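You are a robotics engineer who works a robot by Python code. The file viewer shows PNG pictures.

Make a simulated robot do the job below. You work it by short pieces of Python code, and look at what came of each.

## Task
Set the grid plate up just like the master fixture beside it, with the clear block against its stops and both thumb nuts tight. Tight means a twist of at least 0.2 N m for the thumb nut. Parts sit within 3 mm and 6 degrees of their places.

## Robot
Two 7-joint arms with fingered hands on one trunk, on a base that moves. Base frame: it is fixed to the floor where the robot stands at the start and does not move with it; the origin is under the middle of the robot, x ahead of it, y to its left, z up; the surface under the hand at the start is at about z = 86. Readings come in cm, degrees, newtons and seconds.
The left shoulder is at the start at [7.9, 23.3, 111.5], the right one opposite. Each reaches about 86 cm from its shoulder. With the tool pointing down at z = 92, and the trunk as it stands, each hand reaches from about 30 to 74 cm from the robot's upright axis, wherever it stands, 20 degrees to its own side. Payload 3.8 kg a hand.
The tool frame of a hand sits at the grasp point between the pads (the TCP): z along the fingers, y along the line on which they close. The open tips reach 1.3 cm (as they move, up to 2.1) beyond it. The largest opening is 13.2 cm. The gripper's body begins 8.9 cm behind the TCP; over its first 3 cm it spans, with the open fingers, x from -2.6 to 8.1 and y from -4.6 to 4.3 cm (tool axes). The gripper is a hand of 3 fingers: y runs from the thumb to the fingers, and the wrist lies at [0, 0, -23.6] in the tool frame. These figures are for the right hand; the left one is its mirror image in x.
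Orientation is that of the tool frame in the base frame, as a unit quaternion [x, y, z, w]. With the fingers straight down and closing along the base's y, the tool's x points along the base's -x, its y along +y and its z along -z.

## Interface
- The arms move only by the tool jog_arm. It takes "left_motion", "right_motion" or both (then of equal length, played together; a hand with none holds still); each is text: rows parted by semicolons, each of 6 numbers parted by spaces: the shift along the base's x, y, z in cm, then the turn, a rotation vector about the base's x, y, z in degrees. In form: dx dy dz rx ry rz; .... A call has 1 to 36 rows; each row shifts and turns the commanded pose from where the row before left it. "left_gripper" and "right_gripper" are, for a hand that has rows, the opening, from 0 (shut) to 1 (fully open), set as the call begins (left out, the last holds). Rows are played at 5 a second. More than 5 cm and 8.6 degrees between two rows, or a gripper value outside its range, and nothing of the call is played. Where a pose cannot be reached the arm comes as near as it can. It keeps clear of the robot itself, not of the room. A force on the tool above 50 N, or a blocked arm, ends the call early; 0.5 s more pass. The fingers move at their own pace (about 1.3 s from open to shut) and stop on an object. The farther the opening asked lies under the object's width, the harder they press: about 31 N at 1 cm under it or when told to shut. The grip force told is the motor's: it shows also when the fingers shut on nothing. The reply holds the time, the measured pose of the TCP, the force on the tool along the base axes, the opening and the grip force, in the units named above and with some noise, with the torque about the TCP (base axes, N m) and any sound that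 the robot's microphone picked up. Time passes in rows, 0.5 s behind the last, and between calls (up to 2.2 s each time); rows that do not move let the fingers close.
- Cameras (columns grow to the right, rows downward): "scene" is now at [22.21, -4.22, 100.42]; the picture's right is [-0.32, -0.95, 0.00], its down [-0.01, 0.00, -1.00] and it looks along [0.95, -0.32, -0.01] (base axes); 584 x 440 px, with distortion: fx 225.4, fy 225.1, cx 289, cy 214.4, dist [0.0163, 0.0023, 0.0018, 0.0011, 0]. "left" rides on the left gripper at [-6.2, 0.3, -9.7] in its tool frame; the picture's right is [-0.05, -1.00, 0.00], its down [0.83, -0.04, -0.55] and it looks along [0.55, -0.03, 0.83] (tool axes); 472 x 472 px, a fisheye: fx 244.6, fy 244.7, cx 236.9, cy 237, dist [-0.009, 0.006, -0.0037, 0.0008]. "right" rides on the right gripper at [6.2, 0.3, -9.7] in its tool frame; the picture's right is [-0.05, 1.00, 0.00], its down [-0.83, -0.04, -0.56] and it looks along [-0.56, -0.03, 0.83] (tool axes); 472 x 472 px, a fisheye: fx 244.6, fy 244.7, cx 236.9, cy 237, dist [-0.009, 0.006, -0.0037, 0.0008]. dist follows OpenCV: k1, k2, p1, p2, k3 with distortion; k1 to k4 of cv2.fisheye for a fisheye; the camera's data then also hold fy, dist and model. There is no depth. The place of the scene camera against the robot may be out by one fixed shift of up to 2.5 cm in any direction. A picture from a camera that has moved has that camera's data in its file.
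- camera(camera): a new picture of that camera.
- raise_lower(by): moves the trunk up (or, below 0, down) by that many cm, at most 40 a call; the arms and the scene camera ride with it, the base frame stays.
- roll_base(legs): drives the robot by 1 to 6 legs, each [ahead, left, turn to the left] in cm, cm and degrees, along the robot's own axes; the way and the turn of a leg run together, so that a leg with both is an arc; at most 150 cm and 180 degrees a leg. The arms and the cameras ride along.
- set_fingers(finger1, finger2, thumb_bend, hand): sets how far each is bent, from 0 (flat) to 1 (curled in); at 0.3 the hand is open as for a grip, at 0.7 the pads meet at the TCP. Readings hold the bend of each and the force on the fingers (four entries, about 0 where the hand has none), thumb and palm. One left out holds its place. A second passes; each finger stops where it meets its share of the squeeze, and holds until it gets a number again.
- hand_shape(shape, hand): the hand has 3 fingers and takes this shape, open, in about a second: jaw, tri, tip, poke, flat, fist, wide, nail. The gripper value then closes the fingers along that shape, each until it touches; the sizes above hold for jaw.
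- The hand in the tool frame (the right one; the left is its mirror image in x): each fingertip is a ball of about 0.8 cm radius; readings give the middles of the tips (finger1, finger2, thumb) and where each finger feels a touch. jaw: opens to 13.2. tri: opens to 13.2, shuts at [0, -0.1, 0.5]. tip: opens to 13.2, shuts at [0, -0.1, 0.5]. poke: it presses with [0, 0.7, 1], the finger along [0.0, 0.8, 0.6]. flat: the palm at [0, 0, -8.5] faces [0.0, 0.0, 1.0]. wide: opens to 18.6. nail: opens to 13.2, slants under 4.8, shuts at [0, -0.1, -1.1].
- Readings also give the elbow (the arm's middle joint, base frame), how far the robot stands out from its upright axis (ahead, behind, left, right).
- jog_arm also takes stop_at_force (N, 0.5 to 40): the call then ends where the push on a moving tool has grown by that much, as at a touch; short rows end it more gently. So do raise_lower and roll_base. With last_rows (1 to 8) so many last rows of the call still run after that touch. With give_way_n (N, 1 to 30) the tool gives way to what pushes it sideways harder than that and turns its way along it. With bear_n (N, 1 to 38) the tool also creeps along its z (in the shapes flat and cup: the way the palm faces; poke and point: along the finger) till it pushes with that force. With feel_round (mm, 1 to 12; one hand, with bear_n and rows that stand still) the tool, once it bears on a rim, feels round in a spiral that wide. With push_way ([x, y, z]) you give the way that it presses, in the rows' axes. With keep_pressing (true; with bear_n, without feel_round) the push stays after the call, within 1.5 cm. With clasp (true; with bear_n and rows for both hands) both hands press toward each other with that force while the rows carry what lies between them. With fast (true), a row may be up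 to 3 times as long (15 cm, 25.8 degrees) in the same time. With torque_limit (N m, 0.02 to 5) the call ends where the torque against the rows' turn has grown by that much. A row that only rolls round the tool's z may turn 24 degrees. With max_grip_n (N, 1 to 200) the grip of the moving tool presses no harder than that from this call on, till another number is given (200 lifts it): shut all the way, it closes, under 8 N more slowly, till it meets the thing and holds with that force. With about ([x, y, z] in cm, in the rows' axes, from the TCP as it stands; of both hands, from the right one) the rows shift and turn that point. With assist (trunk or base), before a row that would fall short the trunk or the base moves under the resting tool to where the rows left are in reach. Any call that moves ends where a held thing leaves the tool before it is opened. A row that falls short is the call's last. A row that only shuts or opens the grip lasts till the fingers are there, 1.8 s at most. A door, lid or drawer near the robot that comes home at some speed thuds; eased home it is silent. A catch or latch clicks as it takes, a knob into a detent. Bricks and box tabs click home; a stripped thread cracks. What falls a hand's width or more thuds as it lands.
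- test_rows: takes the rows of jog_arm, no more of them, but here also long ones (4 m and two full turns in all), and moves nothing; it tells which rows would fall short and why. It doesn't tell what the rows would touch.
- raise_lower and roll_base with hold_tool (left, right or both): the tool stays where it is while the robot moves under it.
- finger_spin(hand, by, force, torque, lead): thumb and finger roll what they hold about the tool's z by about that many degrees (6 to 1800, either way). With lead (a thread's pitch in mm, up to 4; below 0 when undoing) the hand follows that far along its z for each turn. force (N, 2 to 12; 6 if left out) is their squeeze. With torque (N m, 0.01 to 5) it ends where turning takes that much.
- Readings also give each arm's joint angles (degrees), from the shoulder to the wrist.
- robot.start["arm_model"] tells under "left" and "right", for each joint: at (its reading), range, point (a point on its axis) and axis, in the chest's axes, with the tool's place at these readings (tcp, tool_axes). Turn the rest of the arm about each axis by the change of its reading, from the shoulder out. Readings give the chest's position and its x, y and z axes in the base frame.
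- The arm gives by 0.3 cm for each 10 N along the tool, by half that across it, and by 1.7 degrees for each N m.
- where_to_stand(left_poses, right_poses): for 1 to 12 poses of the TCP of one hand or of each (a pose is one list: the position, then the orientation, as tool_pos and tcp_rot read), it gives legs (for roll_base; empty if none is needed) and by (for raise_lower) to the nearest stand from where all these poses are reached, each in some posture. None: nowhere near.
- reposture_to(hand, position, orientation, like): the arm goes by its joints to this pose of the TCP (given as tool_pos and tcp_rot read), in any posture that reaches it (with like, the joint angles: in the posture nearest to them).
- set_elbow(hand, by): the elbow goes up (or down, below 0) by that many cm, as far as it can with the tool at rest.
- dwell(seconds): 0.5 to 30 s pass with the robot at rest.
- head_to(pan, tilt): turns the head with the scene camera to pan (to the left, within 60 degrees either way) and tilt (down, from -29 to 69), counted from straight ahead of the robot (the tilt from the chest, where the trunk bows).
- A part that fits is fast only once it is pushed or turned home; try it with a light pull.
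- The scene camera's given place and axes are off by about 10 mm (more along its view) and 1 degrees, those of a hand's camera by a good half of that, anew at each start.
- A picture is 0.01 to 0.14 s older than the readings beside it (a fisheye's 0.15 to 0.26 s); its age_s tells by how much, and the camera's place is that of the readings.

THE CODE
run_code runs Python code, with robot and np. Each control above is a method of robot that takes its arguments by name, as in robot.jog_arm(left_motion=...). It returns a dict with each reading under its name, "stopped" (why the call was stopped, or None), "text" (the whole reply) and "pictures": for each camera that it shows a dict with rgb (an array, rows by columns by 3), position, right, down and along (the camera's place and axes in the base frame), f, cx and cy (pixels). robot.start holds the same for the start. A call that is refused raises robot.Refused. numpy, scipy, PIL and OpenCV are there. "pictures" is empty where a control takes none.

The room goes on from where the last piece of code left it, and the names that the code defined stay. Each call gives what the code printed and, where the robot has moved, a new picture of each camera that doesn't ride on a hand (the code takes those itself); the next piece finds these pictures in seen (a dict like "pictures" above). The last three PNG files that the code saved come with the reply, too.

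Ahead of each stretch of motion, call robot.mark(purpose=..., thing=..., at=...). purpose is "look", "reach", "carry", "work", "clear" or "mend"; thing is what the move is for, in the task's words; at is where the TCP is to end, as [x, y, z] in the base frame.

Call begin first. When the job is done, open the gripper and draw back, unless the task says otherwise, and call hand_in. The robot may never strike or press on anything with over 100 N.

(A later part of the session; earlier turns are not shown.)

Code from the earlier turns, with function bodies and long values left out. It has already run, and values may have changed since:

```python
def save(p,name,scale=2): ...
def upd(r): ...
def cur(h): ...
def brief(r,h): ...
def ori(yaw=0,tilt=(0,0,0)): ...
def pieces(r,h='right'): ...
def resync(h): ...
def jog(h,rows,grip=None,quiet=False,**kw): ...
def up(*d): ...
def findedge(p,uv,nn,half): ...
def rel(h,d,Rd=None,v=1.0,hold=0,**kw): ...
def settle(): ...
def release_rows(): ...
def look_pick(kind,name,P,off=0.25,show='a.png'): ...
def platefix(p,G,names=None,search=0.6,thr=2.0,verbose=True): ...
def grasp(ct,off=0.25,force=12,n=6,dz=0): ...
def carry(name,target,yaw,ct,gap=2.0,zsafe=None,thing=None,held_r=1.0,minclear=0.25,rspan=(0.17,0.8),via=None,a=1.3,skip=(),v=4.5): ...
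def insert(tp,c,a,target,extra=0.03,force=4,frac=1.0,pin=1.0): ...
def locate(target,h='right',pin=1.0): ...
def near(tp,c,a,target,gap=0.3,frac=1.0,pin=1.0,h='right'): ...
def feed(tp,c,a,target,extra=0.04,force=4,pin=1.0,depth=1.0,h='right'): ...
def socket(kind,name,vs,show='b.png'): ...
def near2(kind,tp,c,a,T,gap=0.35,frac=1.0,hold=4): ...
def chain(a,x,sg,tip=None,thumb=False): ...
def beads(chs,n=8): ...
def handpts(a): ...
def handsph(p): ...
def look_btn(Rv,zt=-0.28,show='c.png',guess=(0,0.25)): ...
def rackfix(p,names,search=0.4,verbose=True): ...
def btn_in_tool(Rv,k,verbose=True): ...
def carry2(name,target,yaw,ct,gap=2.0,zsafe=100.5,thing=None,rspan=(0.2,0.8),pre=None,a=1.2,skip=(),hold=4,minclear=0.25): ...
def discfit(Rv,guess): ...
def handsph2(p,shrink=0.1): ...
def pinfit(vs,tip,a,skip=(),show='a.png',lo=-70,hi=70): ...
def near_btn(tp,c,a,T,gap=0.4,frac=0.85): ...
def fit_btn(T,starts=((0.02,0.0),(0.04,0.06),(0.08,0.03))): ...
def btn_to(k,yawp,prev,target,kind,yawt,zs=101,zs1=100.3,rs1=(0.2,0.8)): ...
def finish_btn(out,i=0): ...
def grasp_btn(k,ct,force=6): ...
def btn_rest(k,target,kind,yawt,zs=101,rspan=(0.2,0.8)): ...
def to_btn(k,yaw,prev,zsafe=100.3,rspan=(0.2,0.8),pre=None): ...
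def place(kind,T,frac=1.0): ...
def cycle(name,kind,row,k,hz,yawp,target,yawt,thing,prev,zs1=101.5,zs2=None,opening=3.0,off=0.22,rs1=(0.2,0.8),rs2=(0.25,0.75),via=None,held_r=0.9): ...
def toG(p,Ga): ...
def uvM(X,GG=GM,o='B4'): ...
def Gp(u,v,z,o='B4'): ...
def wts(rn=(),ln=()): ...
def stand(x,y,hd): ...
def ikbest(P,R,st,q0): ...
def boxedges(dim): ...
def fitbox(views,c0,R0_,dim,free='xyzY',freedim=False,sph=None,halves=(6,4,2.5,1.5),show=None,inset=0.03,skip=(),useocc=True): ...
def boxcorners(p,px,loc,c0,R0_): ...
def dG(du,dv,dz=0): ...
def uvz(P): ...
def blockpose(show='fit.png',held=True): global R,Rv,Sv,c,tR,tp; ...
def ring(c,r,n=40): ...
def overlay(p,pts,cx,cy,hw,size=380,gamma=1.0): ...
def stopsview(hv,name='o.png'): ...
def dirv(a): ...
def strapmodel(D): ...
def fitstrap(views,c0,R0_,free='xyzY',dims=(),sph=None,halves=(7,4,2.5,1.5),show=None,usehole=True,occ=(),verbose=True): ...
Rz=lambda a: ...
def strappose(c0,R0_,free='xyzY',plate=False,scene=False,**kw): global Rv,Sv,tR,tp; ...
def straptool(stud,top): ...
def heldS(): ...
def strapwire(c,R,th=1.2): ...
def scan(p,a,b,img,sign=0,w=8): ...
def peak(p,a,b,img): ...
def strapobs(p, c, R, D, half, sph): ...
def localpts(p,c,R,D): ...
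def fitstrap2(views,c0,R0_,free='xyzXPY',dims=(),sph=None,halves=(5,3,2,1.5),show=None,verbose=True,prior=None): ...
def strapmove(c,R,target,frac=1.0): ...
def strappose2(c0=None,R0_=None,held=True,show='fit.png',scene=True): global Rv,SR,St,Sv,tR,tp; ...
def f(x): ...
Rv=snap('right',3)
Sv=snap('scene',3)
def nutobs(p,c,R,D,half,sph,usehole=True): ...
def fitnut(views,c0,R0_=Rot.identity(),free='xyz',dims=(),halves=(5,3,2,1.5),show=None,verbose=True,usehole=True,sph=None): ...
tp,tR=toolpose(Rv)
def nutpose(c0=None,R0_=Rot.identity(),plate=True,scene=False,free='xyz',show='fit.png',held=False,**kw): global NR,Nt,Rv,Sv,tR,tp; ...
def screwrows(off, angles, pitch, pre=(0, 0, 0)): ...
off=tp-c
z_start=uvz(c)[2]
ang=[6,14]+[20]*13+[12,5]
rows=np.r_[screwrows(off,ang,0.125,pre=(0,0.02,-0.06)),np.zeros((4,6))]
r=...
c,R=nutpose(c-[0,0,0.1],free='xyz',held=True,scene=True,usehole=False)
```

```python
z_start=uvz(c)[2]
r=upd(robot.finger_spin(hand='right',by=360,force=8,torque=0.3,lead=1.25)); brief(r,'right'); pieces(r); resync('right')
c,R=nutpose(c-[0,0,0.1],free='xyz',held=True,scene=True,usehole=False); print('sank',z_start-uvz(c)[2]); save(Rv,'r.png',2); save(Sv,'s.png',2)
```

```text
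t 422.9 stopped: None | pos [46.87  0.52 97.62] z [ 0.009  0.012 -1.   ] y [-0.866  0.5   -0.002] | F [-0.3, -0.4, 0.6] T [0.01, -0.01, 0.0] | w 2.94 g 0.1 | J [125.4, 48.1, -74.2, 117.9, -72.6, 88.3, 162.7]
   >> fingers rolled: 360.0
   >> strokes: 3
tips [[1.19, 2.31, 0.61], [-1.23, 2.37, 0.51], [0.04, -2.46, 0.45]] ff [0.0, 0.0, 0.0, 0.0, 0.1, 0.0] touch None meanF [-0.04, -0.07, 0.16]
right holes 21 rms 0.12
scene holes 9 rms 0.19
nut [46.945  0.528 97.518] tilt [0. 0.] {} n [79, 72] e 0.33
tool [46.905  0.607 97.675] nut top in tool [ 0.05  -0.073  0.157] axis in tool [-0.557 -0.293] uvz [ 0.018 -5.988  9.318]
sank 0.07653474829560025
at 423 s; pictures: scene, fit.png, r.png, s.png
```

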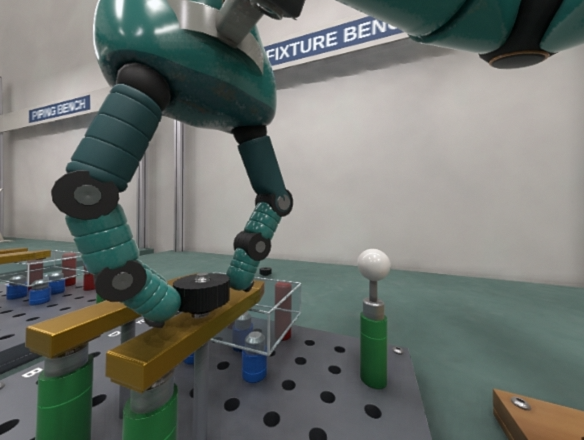

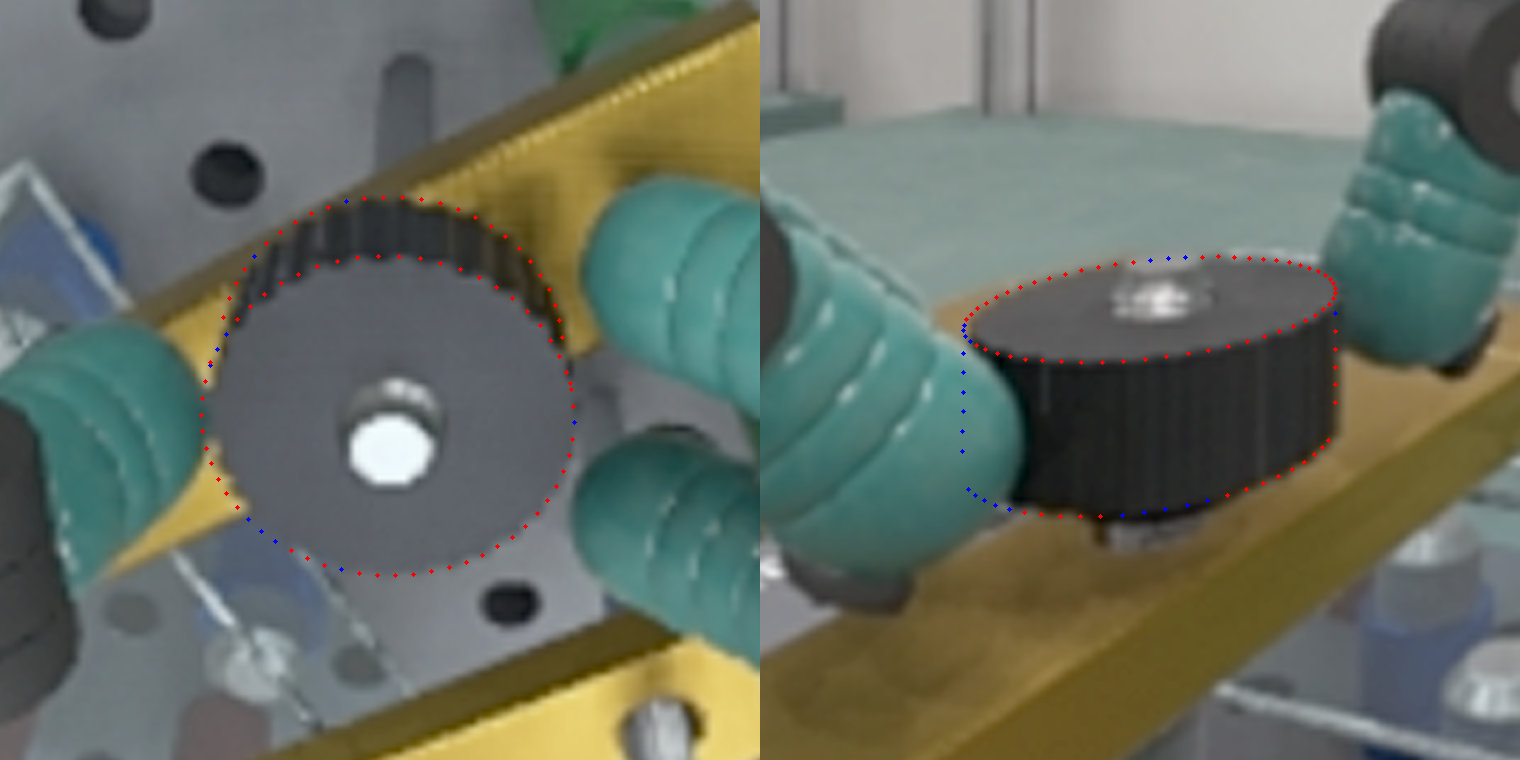

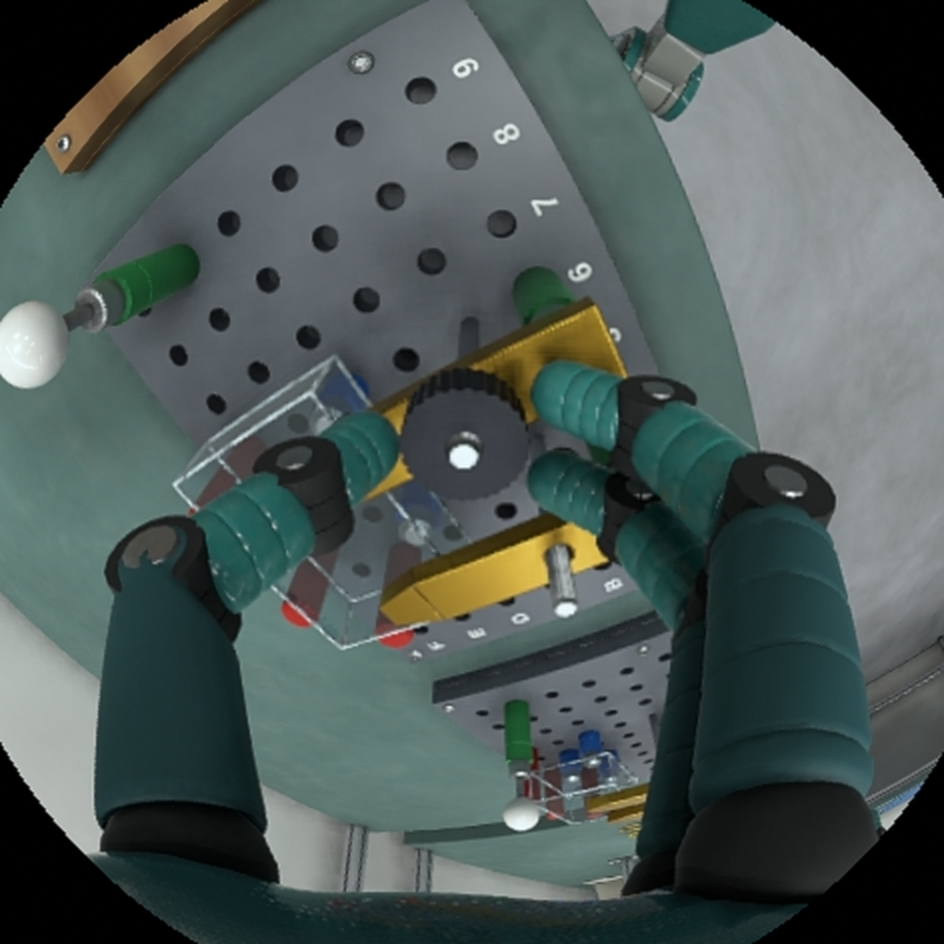

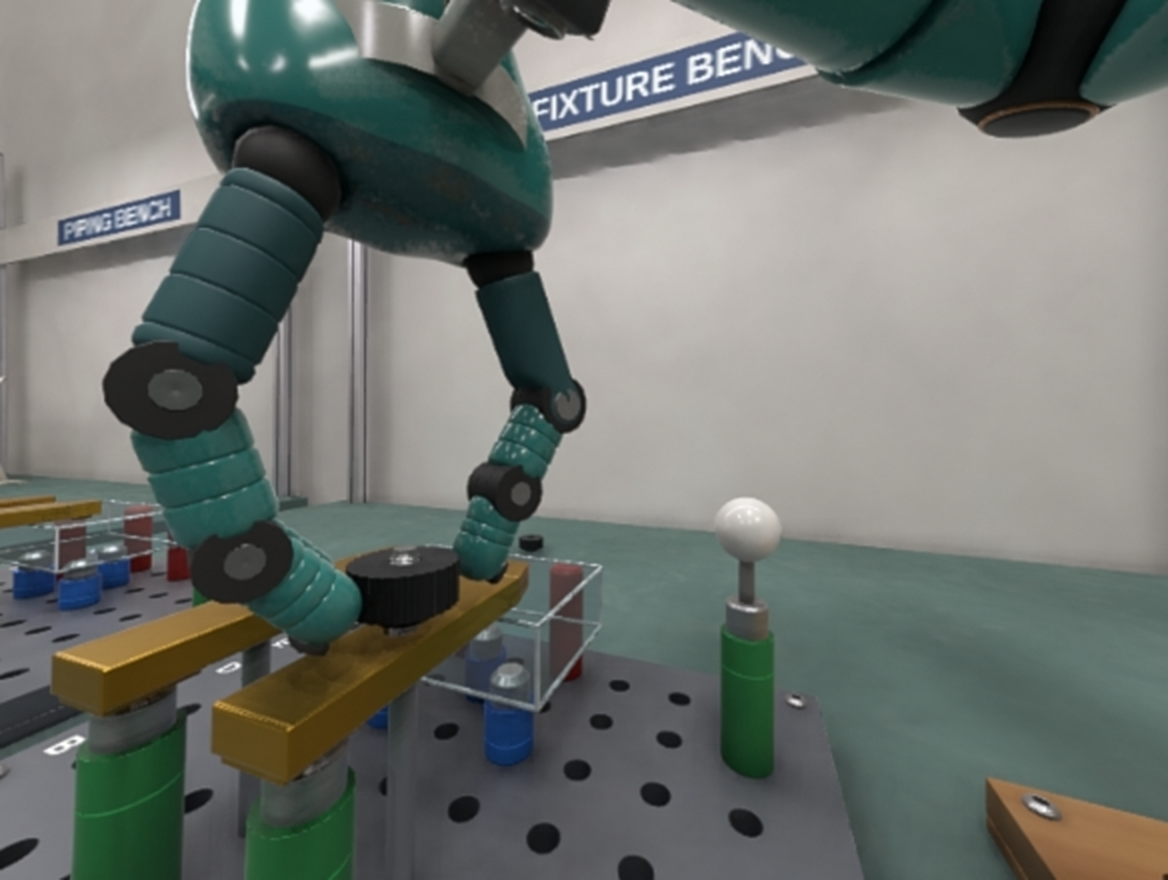

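```python
def yawof(R): y=R.as_matrix()[:,1]; return np.degrees(np.arctan2(-y[0],y[1]))%360
def prof(total,top=22,ramp=(7,15),end=(14,6)):
    n=int(np.ceil((total-sum(ramp)-sum(end))/top)); return list(ramp)+[(total-sum(ramp)-sum(end))/n]*n+list(end)
def windback(total,c,want=(0,0.12,0.15),opening=3.5,wait=1,hold=3):
    # open, turn anticlockwise about the stud, end with the nut at 'want' in the tool frame
    y1=yawof(tR)+total; R1=ori(y1); end=c-R1.apply(want)
    ang=-np.array(prof(total)); rows=screwrows(tp-c,ang,0); d=end-(tp+rows[:,:3].sum(0))
    Rend=Rz(total)*tR; tilt=(R1*Rend.inv()).as_rotvec(degrees=True); tilt[2]=0
    rows[:,:3]+=d/len(rows)
    rows=np.r_[np.zeros((wait,6)),rows,np.zeros((hold,6))]
    print('shift',d,'tilt left',tilt)
    return jog('right',rows,grip=opening/13.2)
robot.mark(purpose='work',thing='thumb nut on B6',at=[46.9,0.4,97.45])
print(yawof(tR))
r=windback(290,c); pieces(r)
c,R=nutpose(c,free='xyz',held=True,scene=True,usehole=False)
```

```text
59.86310519782146
shift [-0.082 -0.182 -0.007] tilt left [0.387 0.497 0.   ]
t 427.3 stopped: None | pos [47.1   0.13 97.62] z [ 0.018 -0.006 -1.   ] y [ 0.177  0.984 -0.002] | F [0.4, 0.4, 0.2] T [0.02, 0.02, 0.0] | w 3.43 g 0.1 | J [115.1, 43.9, -62.2, 117.2, -77.5, 99.7, -124.4]
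   >> right joints allow a turn about the tool's z of: [320.0, -50.0]
tips [[1.21, 2.48, 0.6], [-1.16, 2.61, 0.52], [-0.01, -2.79, 0.38]] ff [0.1, 0.0, 0.0, 0.0, 0.0, 0.0] touch None meanF [0.03, 0.02, 0.1]
right holes 20 rms 0.09
scene holes 8 rms 0.04
nut [46.939  0.524 97.475] tilt [0. 0.] {} n [81, 72] e 0.30
tool [47.134  0.421 97.647] nut top in tool [0.213 0.067 0.169] axis in tool [-0.887 -0.009] uvz [ 0.012 -5.993  9.275]
at 427 s; pictures: scene, fit.png
```

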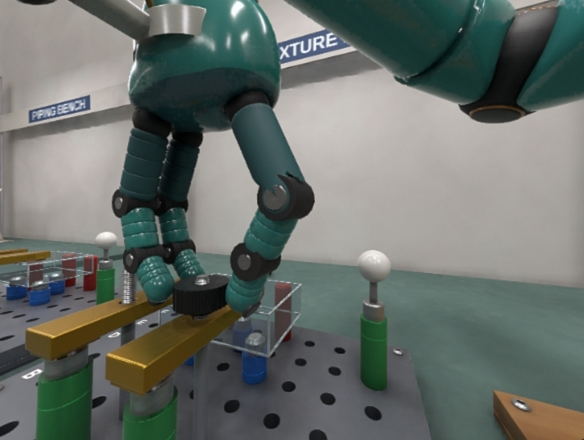

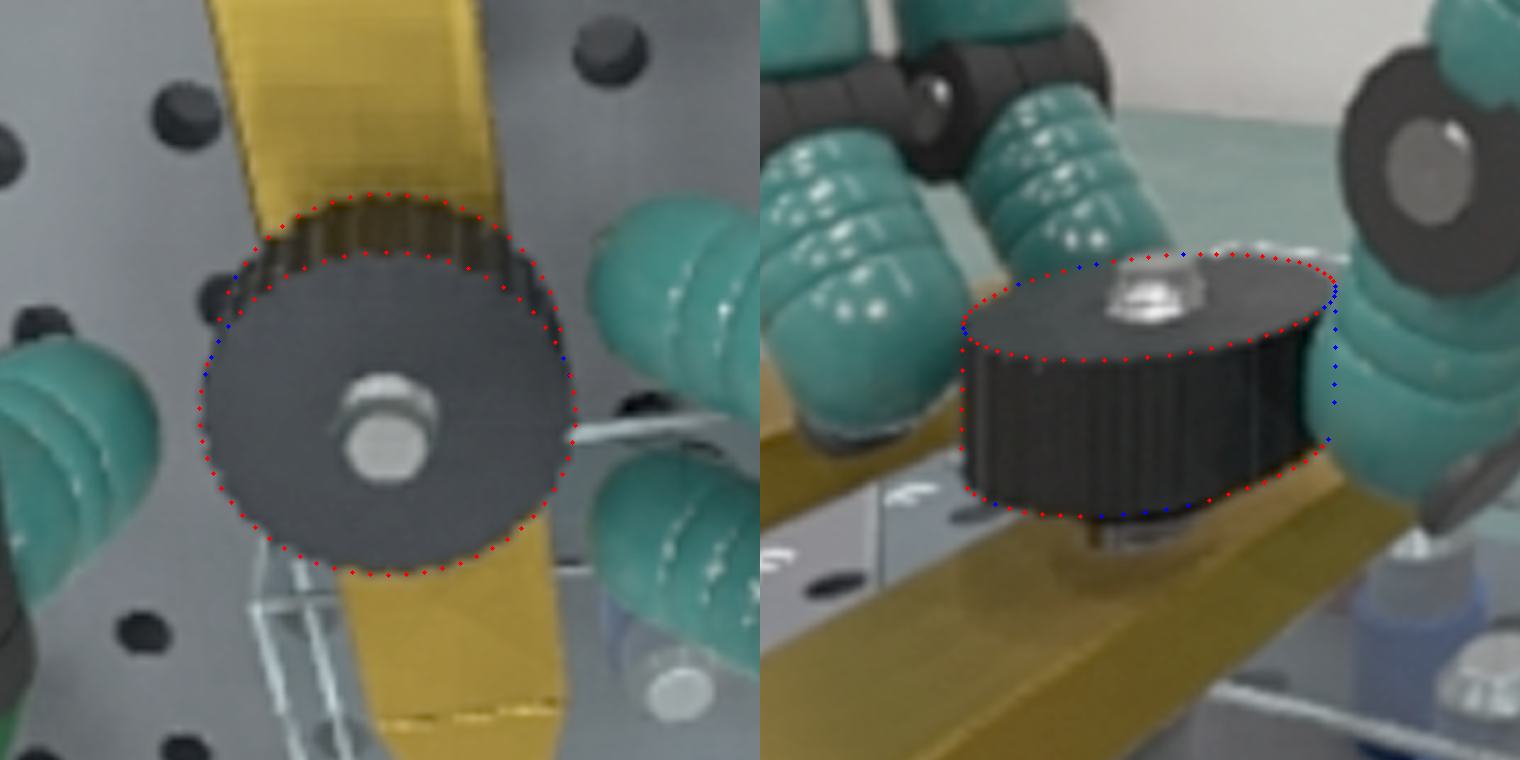

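```python
def regrip(c,force=12,want=(0,0.12,0.15)):
    global tp,tR
    R1=ori(yawof(tR)); d=c-R1.apply(want)-tp; rv=(R1*tR.inv()).as_rotvec(degrees=True)
    rows=np.r_[[[*(d*0.6),*(rv*0.6)],[*(d*0.4),*(rv*0.4)]],np.zeros((2,6))]
    r=jog('right',rows,grip=0,max_grip_n=force); tp=tp+d; tR=R1; return r
r=regrip(c); pieces(r); z_start=uvz(c)[2]
rows=np.r_[screwrows(tp-c,prof(270),0.125),np.zeros((3,6))]
r=jog('right',rows,torque_limit=0.12); pieces(r)
c,R=nutpose(c-[0,0,0.09],free='xyz',held=True,scene=True,usehole=False); print('sank',z_start-uvz(c)[2])
```

```text
t 428.6 stopped: None | pos [46.99  0.19 97.63] z [ 0.     0.002 -1.   ] y [0.179 0.984 0.002] | F [0.4, 0.6, -1.1] T [0.03, 0.04, -0.02] | w 2.11 g 8.9 | J [114.6, 44.2, -61.8, 117.3, -77.2, 99.2, -124.5]
   >> right joints allow a turn about the tool's z of: [320.0, -50.0]
tips [[1.22, 1.79, 0.48], [-1.16, 1.92, 0.47], [0.05, -1.95, 0.39]] ff [4.1, 3.8, 0.0, 0.0, 6.8, 0.0] touch [[0.93, 1.32, 0.47], [-0.98, 1.26, 0.53], [-0.15, -1.25, 0.41]] meanF [0.11, 1.21, 0.34]
t 432.3 stopped: None | pos [46.85  0.41 97.48] z [ 0.003  0.003 -1.   ] y [-0.983  0.182 -0.003] | F [3.6, 1.2, 0.0] T [0.03, 0.03, 0.02] | w 2.0 g 12.0 | J [138.3, 49.7, -89.9, 117.5, -65.5, 76.4, 138.0]
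   >> right joints allow a turn about the tool's z of: [50.0, -320.0]
tips [[1.18, 1.69, 0.45], [-1.22, 1.88, 0.52], [-0.04, -1.97, 0.42]] ff [5.5, 5.5, 0.0, 0.0, 11.3, 0.1] touch [[0.77, 1.15, 0.5], [-0.95, 1.36, 0.53], [-0.09, -1.3, 0.35]] meanF [2.38, 1.32, 0.12]
right holes 19 rms 0.08
scene holes 9 rms 0.06
nut [46.925  0.537 97.392] tilt [0. 0.] {} n [52, 35] e 0.30
tool [46.969  0.497 97.558] nut top in tool [-0.031  0.051  0.166] axis in tool [-0.039 -0.008] uvz [-0.002 -5.98   9.192]
sank 0.08320931708919943
at 432 s; pictures: scene, fit.png
```

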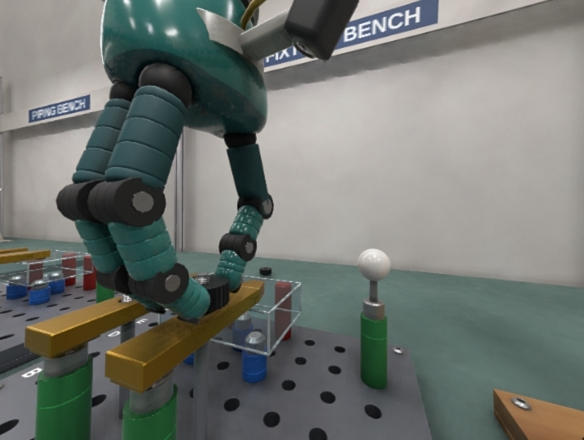

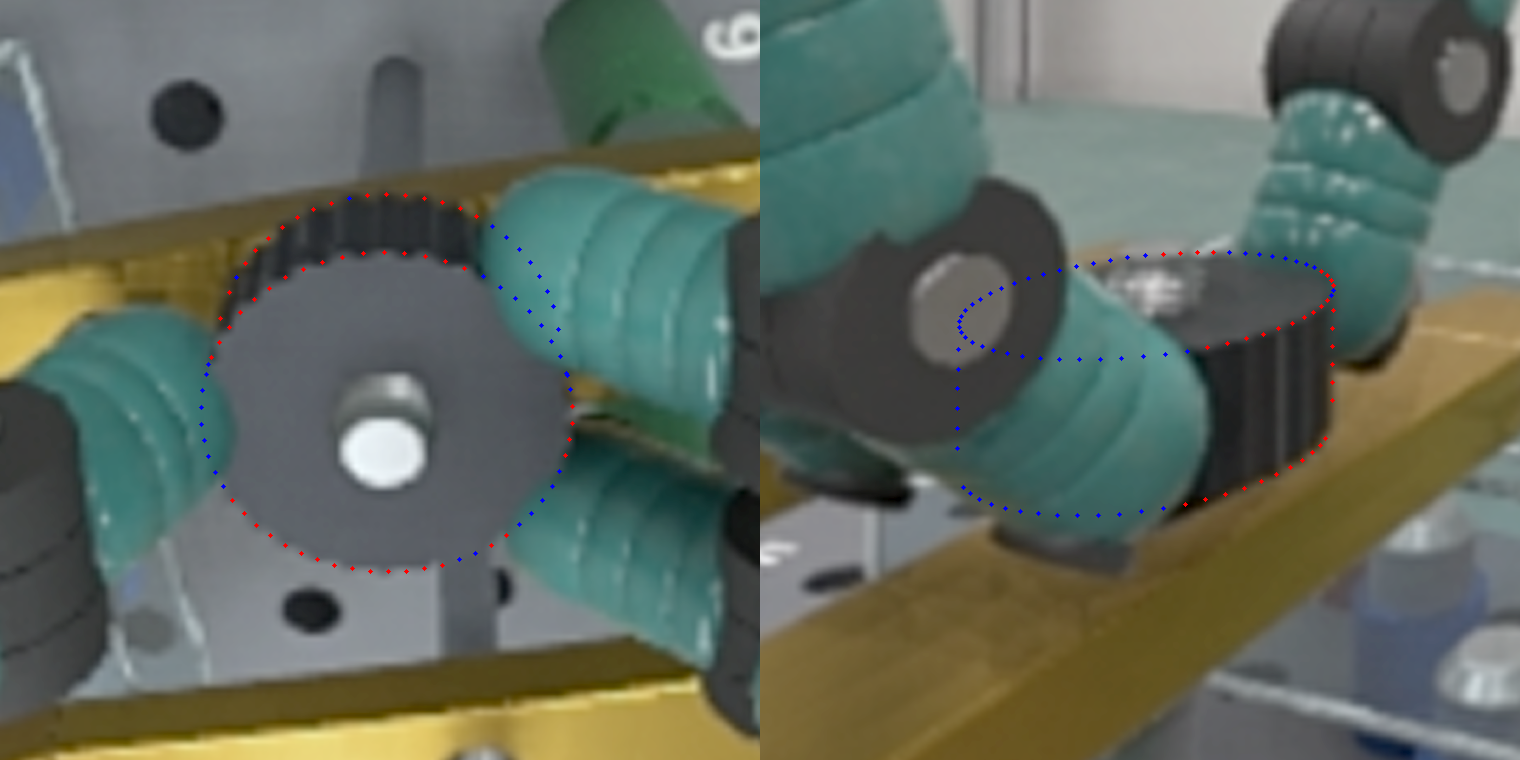

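```python
r=windback(270,c,want=(-0.12,0.12,0.15),hold=2); pieces(r)
c,R=nutpose(c,free='xyz',held=True,scene=True,usehole=False)
```

```text
shift [-0.1   -0.052 -0.016] tilt left [0.016 0.037 0.   ]
t 436.9 stopped: None | pos [46.79  0.2  97.28] z [-0.002  0.    -1.   ] y [ 0.175  0.985 -0.   ] | F [0.9, -0.5, -0.5] T [-0.03, -0.02, 0.0] | w 3.36 g 0.1 | J [114.2, 44.0, -61.8, 117.7, -77.4, 99.1, -124.4]
   >> right joints allow a turn about the tool's z of: [320.0, -50.0]
tips [[1.21, 2.64, 0.52], [-1.17, 2.52, 0.47], [-0.1, -2.67, 0.53]] ff [0.0, 0.1, 0.1, 0.1, 0.0, 0.1] touch None meanF [-0.06, 0.22, -0.09]
right holes 19 rms 0.08
scene holes 9 rms 0.06
nut [46.947  0.536 97.38 ] tilt [0. 0.] {} n [82, 69] e 0.21
tool [46.727  0.305 97.473] nut top in tool [-0.175  0.266  0.093] axis in tool [ 0.056 -0.036] uvz [ 0.019 -5.98   9.18 ]
at 437 s; pictures: scene, fit.png
```

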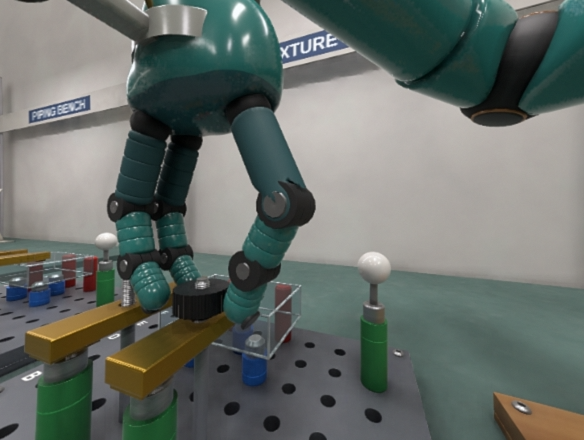

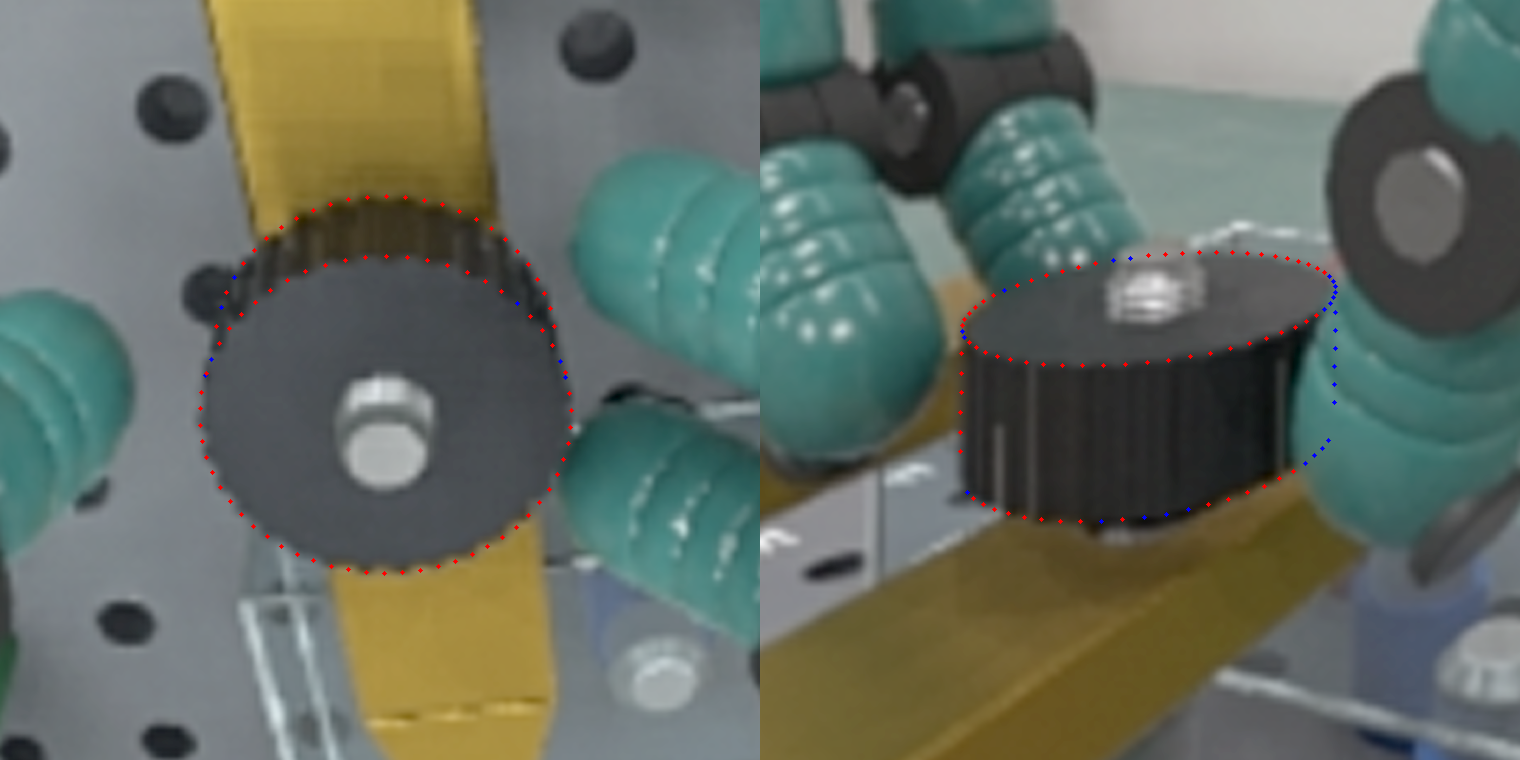

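```python
tp=tp-[0,0,0.1]
r=regrip(c,force=22,want=(0,0.1,0.17)); pieces(r); z_start=uvz(c)[2]; y_start=yawof(cur('right')[1])
rows=np.r_[screwrows(tp-c,prof(265,top=15,ramp=(6,11),end=(9,4)),0.125),np.zeros((3,6))]
r=jog('right',rows,torque_limit=0.2); pieces(r); print('turned',(y_start-yawof(cur('right')[1]))%360)
c,R=nutpose(c-[0,0,0.09],free='xyz',held=True,scene=True,usehole=False); print('sank',z_start-uvz(c)[2])
```

```text
t 438.2 stopped: None | pos [47.01  0.21 97.63] z [-0.    -0.002 -1.   ] y [ 0.177  0.984 -0.002] | F [-1.2, -1.4, 0.1] T [0.0, 0.02, -0.03] | w 1.91 g 22.1 | J [114.3, 44.0, -61.8, 117.1, -77.3, 99.3, -124.7]
   >> right joints allow a turn about the tool's z of: [320.0, -50.0]
tips [[1.15, 1.77, 0.54], [-1.23, 1.79, 0.5], [-0.01, -1.86, 0.36]] ff [10.6, 10.5, 0.0, 0.0, 21.8, 0.1] touch [[0.86, 1.14, 0.5], [-0.84, 1.39, 0.48], [-0.04, -1.18, 0.4]] meanF [-0.54, -0.49, 0.17]
t 442.9 stopped: None | pos [47.14  0.38 97.49] z [-0.003  0.003 -1.   ] y [-0.996  0.095  0.003] | F [1.9, 0.0, -0.4] T [-0.01, 0.03, 0.01] | w 1.9 g 21.8 | J [138.1, 50.0, -89.3, 117.4, -65.4, 76.8, 132.7]
   >> right joints allow a turn about the tool's z of: [60.0, -310.0]
tips [[1.19, 1.67, 0.51], [-1.23, 1.79, 0.5], [-0.01, -1.86, 0.36]] ff [13.0, 10.7, 0.0, 0.1, 22.2, 0.0] touch [[0.95, 1.12, 0.47], [-0.85, 1.41, 0.51], [-0.14, -1.2, 0.34]] meanF [2.48, 0.25, -0.47]
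turned 265.21678167994287
right holes 20 rms 0.07
scene holes 9 rms 0.11
nut [46.92   0.528 97.317] tilt [0. 0.] {} n [49, 26] e 0.18
tool [47.055  0.504 97.538] nut top in tool [-0.011  0.135  0.222] axis in tool [-0.027  0.275] uvz [-0.007 -5.99   9.117]
sank 0.0634832271643262
at 443 s; pictures: scene, fit.png
```

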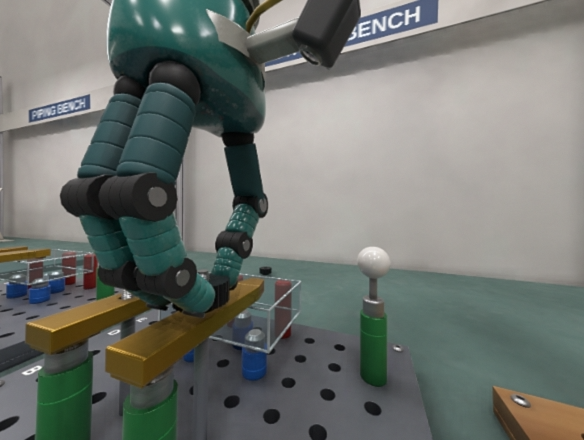

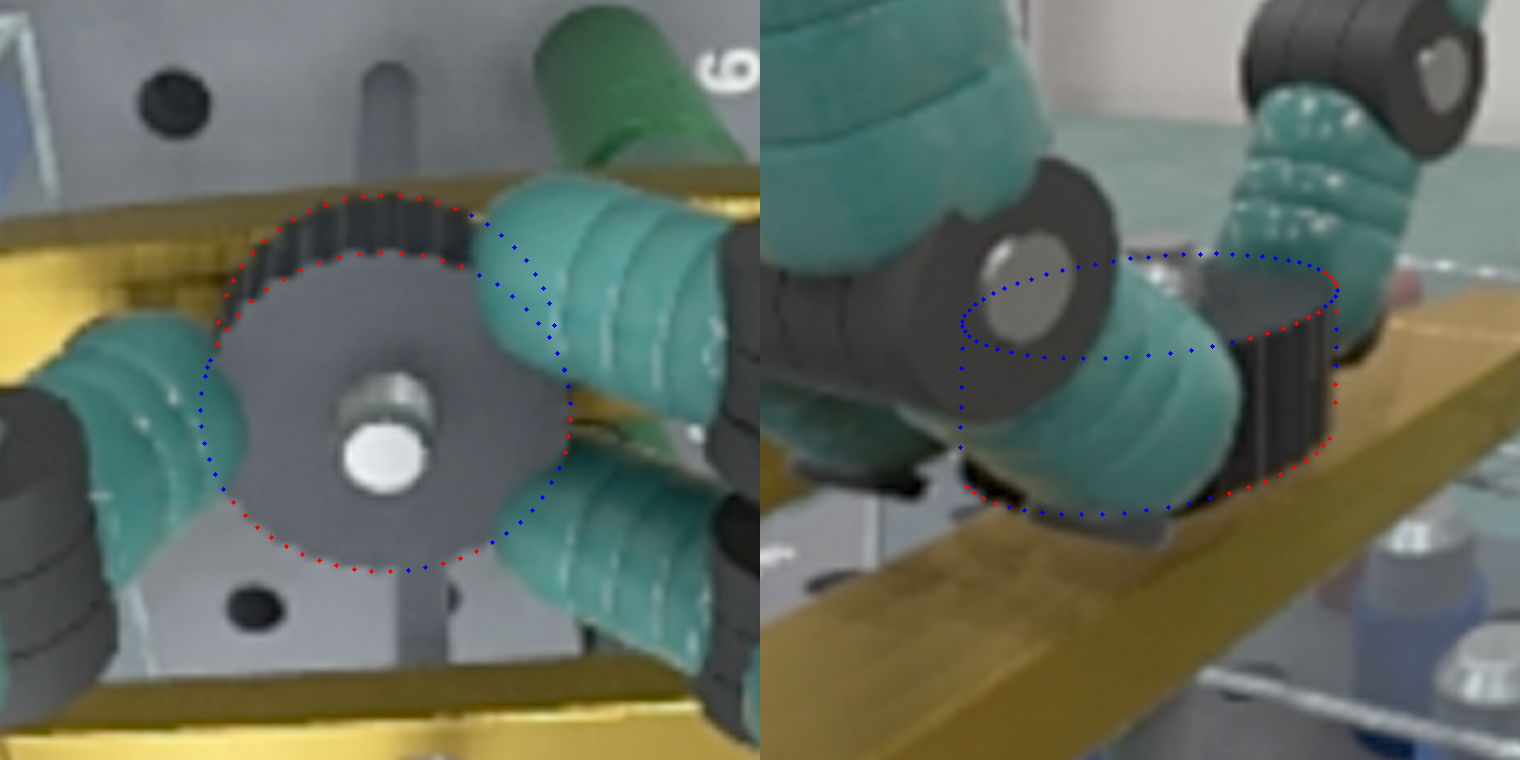

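```python
r=windback(250,c,want=(0,0.1,0.24),hold=3); pieces(r)
c,R=nutpose(c,free='xyz',held=True,scene=True,usehole=False)
```

```text
shift [0.025 0.028 0.019] tilt left [-0.237  0.143  0.   ]
t 447.5 stopped: None | pos [46.79  0.37 97.54] z [ 0.002 -0.    -1.   ] y [0.427 0.904 0.   ] | F [-0.2, -0.2, -0.3] T [-0.01, -0.05, 0.0] | w 3.45 g 0.0 | J [115.3, 44.1, -63.1, 117.1, -77.2, 98.1, -109.7]
   >> right joints allow a turn about the tool's z of: [310.0, -60.0]
tips [[1.23, 2.51, 0.45], [-1.17, 2.63, 0.47], [0.0, -2.71, 0.36]] ff [0.0, 0.0, 0.0, 0.1, 0.0, 0.0] touch None meanF [0.2, 0.01, -0.14]
right holes 23 rms 0.09
scene holes 9 rms 0.06
nut [46.937  0.532 97.281] tilt [0. 0.] {} n [80, 46] e 0.29
tool [46.836  0.605 97.536] nut top in tool [-0.122 -0.024  0.255] axis in tool [-0.111  0.158] uvz [ 0.01  -5.985  9.081]
at 448 s; pictures: scene, fit.png
```

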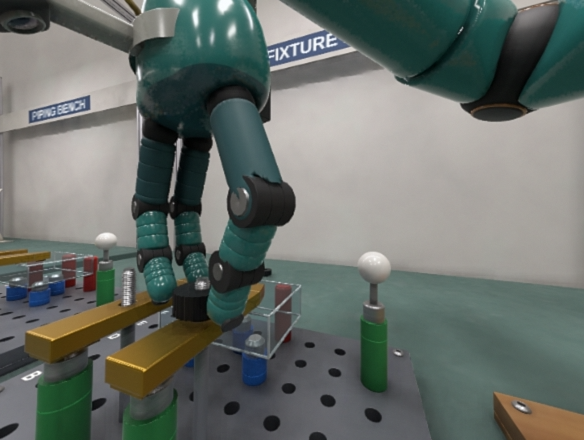

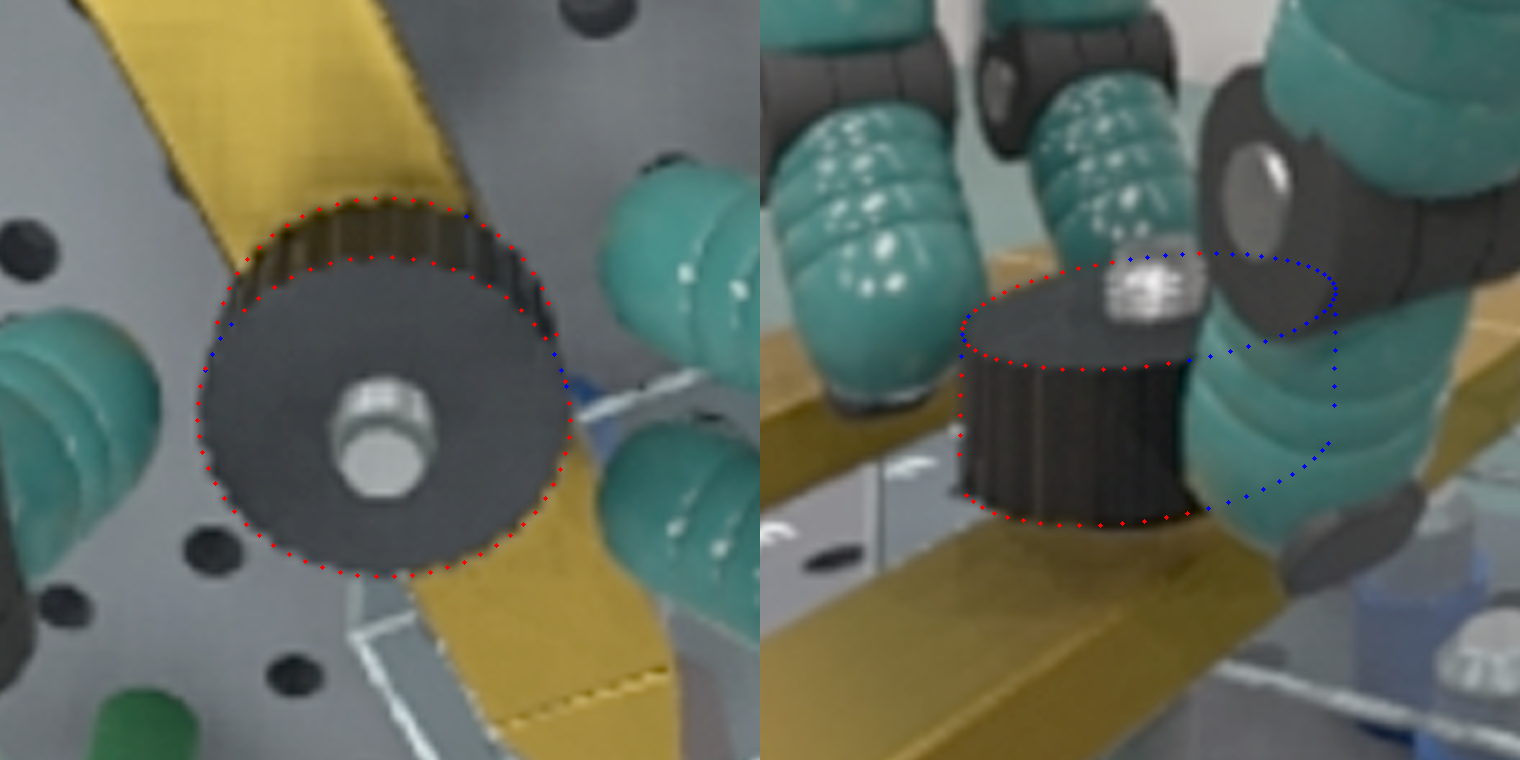

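```python
r=regrip(c,force=28,want=(0,0.1,0.15)); pieces(r); z_start=uvz(c)[2]; y_start=yawof(cur('right')[1])
rows=np.r_[screwrows(tp-c,prof(250,top=9,ramp=(4,7),end=(6,3)),0.125),np.zeros((3,6))]; print(len(rows))
r=jog('right',rows,torque_limit=0.25); pieces(r); print('turned',(y_start-yawof(cur('right')[1]))%360)
r=settle(); brief(r,'right'); pieces(r)
c,R=nutpose(c-[0,0,0.05],free='xyz',held=True,scene=True,usehole=False); print('sank',z_start-uvz(c)[2]); save(Rv,'r.png',2)
```

```text
t 448.8 stopped: None | pos [46.93  0.17 97.31] z [ 0.002 -0.    -1.   ] y [0.427 0.904 0.   ] | F [0.3, 1.0, 0.5] T [0.02, -0.04, 0.04] | w 1.98 g 19.8 | J [115.1, 44.5, -63.1, 117.5, -77.3, 98.0, -109.7]
   >> right joints allow a turn about the tool's z of: [310.0, -60.0]
tips [[1.17, 1.86, 0.51], [-1.17, 1.66, 0.48], [-0.07, -1.78, 0.45]] ff [11.0, 9.3, 0.1, 0.1, 18.4, 0.1] touch [[0.97, 1.39, 0.42], [-0.81, 1.18, 0.52], [0.06, -1.26, 0.45]] meanF [-0.36, 0.16, 0.93]
33
t 455.5 stopped: None | pos [46.98  0.35 97.29] z [ 0.005  0.007 -1.   ] y [-0.995  0.103 -0.004] | F [0.3, 4.8, 0.0] T [0.02, 0.01, 0.03] | w 1.96 g 27.9 | J [137.3, 49.8, -89.2, 117.8, -66.4, 76.7, 133.8]
   >> right joints allow a turn about the tool's z of: [60.0, -310.0]
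tips [[1.17, 1.86, 0.51], [-1.17, 1.66, 0.48], [-0.07, -1.78, 0.45]] ff [14.2, 15.7, 0.0, 0.0, 25.3, 0.0] touch [[0.79, 1.38, 0.48], [-0.88, 1.18, 0.49], [0.13, -1.27, 0.48]] meanF [0.05, 5.21, -0.48]
turned 250.62202401084974
t 456.0 stopped: None | pos [46.98  0.35 97.29] z [ 0.005  0.007 -1.   ] y [-0.995  0.103 -0.004] | F [0.6, 4.3, 0.0] T [0.03, -0.01, 0.06] | w 1.96 g 27.8 | J [137.3, 49.8, -89.2, 117.8, -66.4, 76.7, 133.8]
tips [[1.17, 1.86, 0.51], [-1.17, 1.66, 0.48], [-0.07, -1.78, 0.45]] ff [14.1, 15.8, 0.0, 0.0, 25.2, 0.0] touch [[0.79, 1.36, 0.46], [-0.92, 1.18, 0.53], [0.07, -1.25, 0.35]] meanF [-0.43, 5.0, 0.23]
right holes 20 rms 0.11
scene holes 9 rms 0.07
nut [46.922  0.534 97.208] tilt [0. 0.] {} n [48, 30] e 0.21
tool [47.04   0.54  97.332] nut top in tool [0.018 0.117 0.124] axis in tool [-0.196 -0.119] uvz [-0.005 -5.983  9.008]
sank 0.07285998574094776
at 456 s; pictures: scene, fit.png, r.png
```

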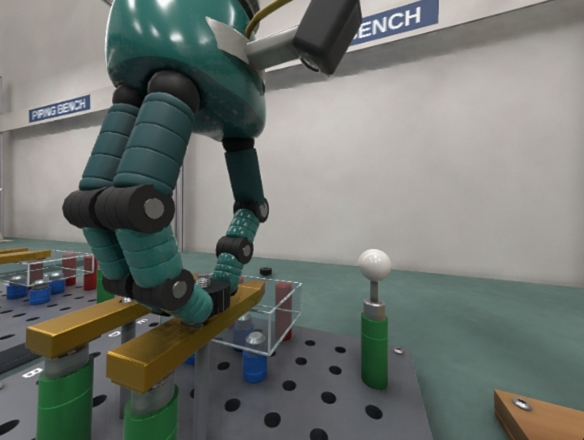

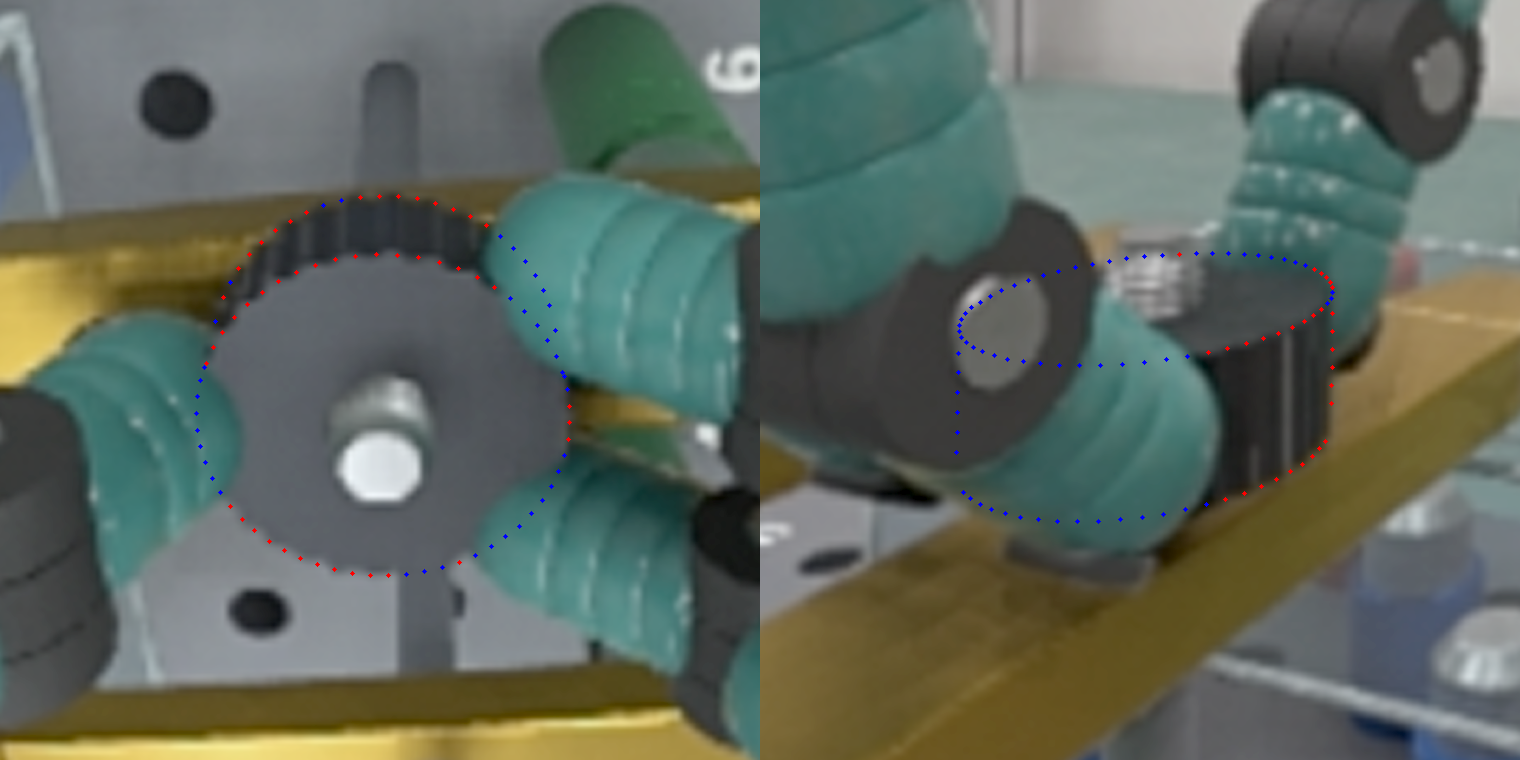

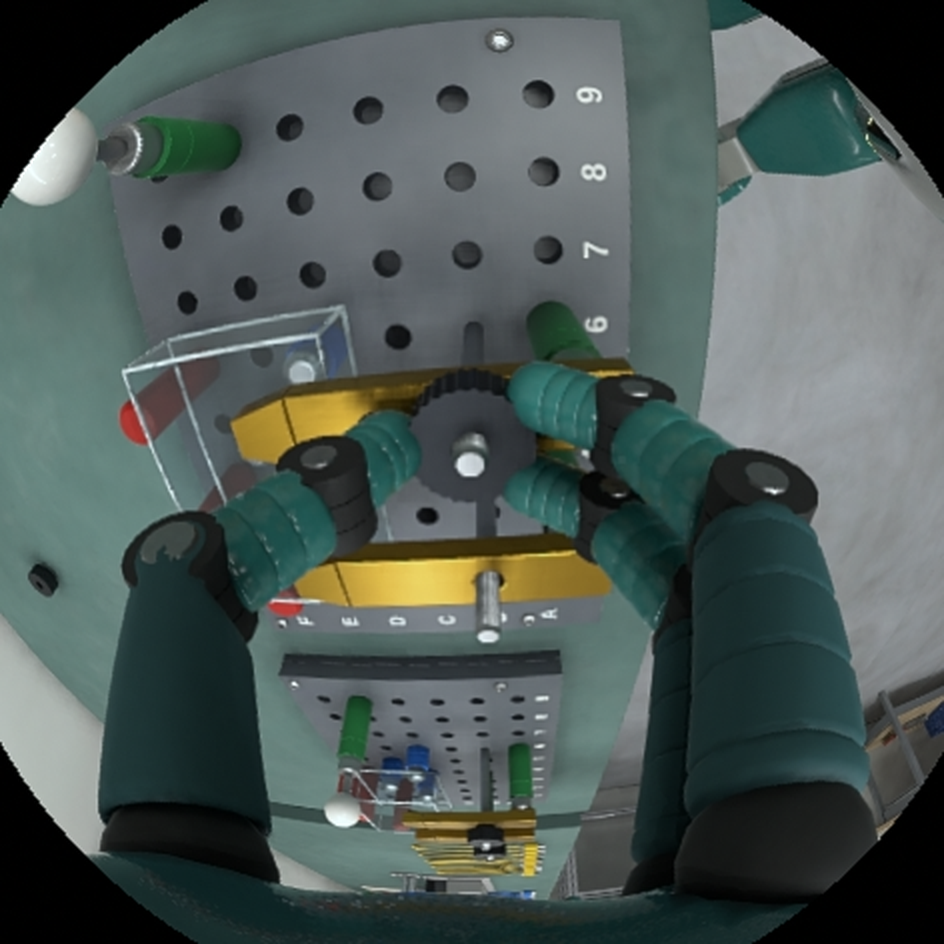

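```python
y_start=yawof(cur('right')[1])
rows=np.r_[screwrows(tp-c,[3,5,5,5,5,5,4,3],0.125,pre=(0,0.08,0)),np.zeros((3,6))]
r=jog('right',rows,torque_limit=0.25); pieces(r); print('turned',(y_start-yawof(cur('right')[1]))%360)
print([k for k in r if k.startswith('right')])
```

```text
t 458.3 stopped: None | pos [47.11  0.3  97.24] z [ 0.004  0.002 -1.   ] y [-0.763  0.647 -0.002] | F [1.2, 3.3, 0.1] T [0.04, 0.03, 0.05] | w 1.96 g 27.6 | J [140.8, 49.7, -93.2, 117.8, -64.4, 73.9, 166.8]
   >> right joints allow a turn about the tool's z of: [20.0, -350.0]
tips [[1.17, 1.86, 0.51], [-1.17, 1.66, 0.48], [-0.07, -1.78, 0.45]] ff [15.5, 15.0, 0.1, 0.1, 25.4, 0.1] touch [[0.82, 1.47, 0.48], [-0.84, 1.21, 0.49], [0.05, -1.19, 0.46]] meanF [1.47, 3.04, -0.16]
turned 34.39005708555281
['right_tool_pos', 'right_tcp_rot', 'right_contact_force', 'right_mean force', 'right_torque', 'right_gripper_width', 'right_grip_force', 'right_shape', 'right_bend', 'right_finger forces', 'right_fingertips', 'right_touch', 'right_joint angles', 'right_elbow', "right joints allow a turn about the tool's z of"]
at 458 s; pictures: scene
```

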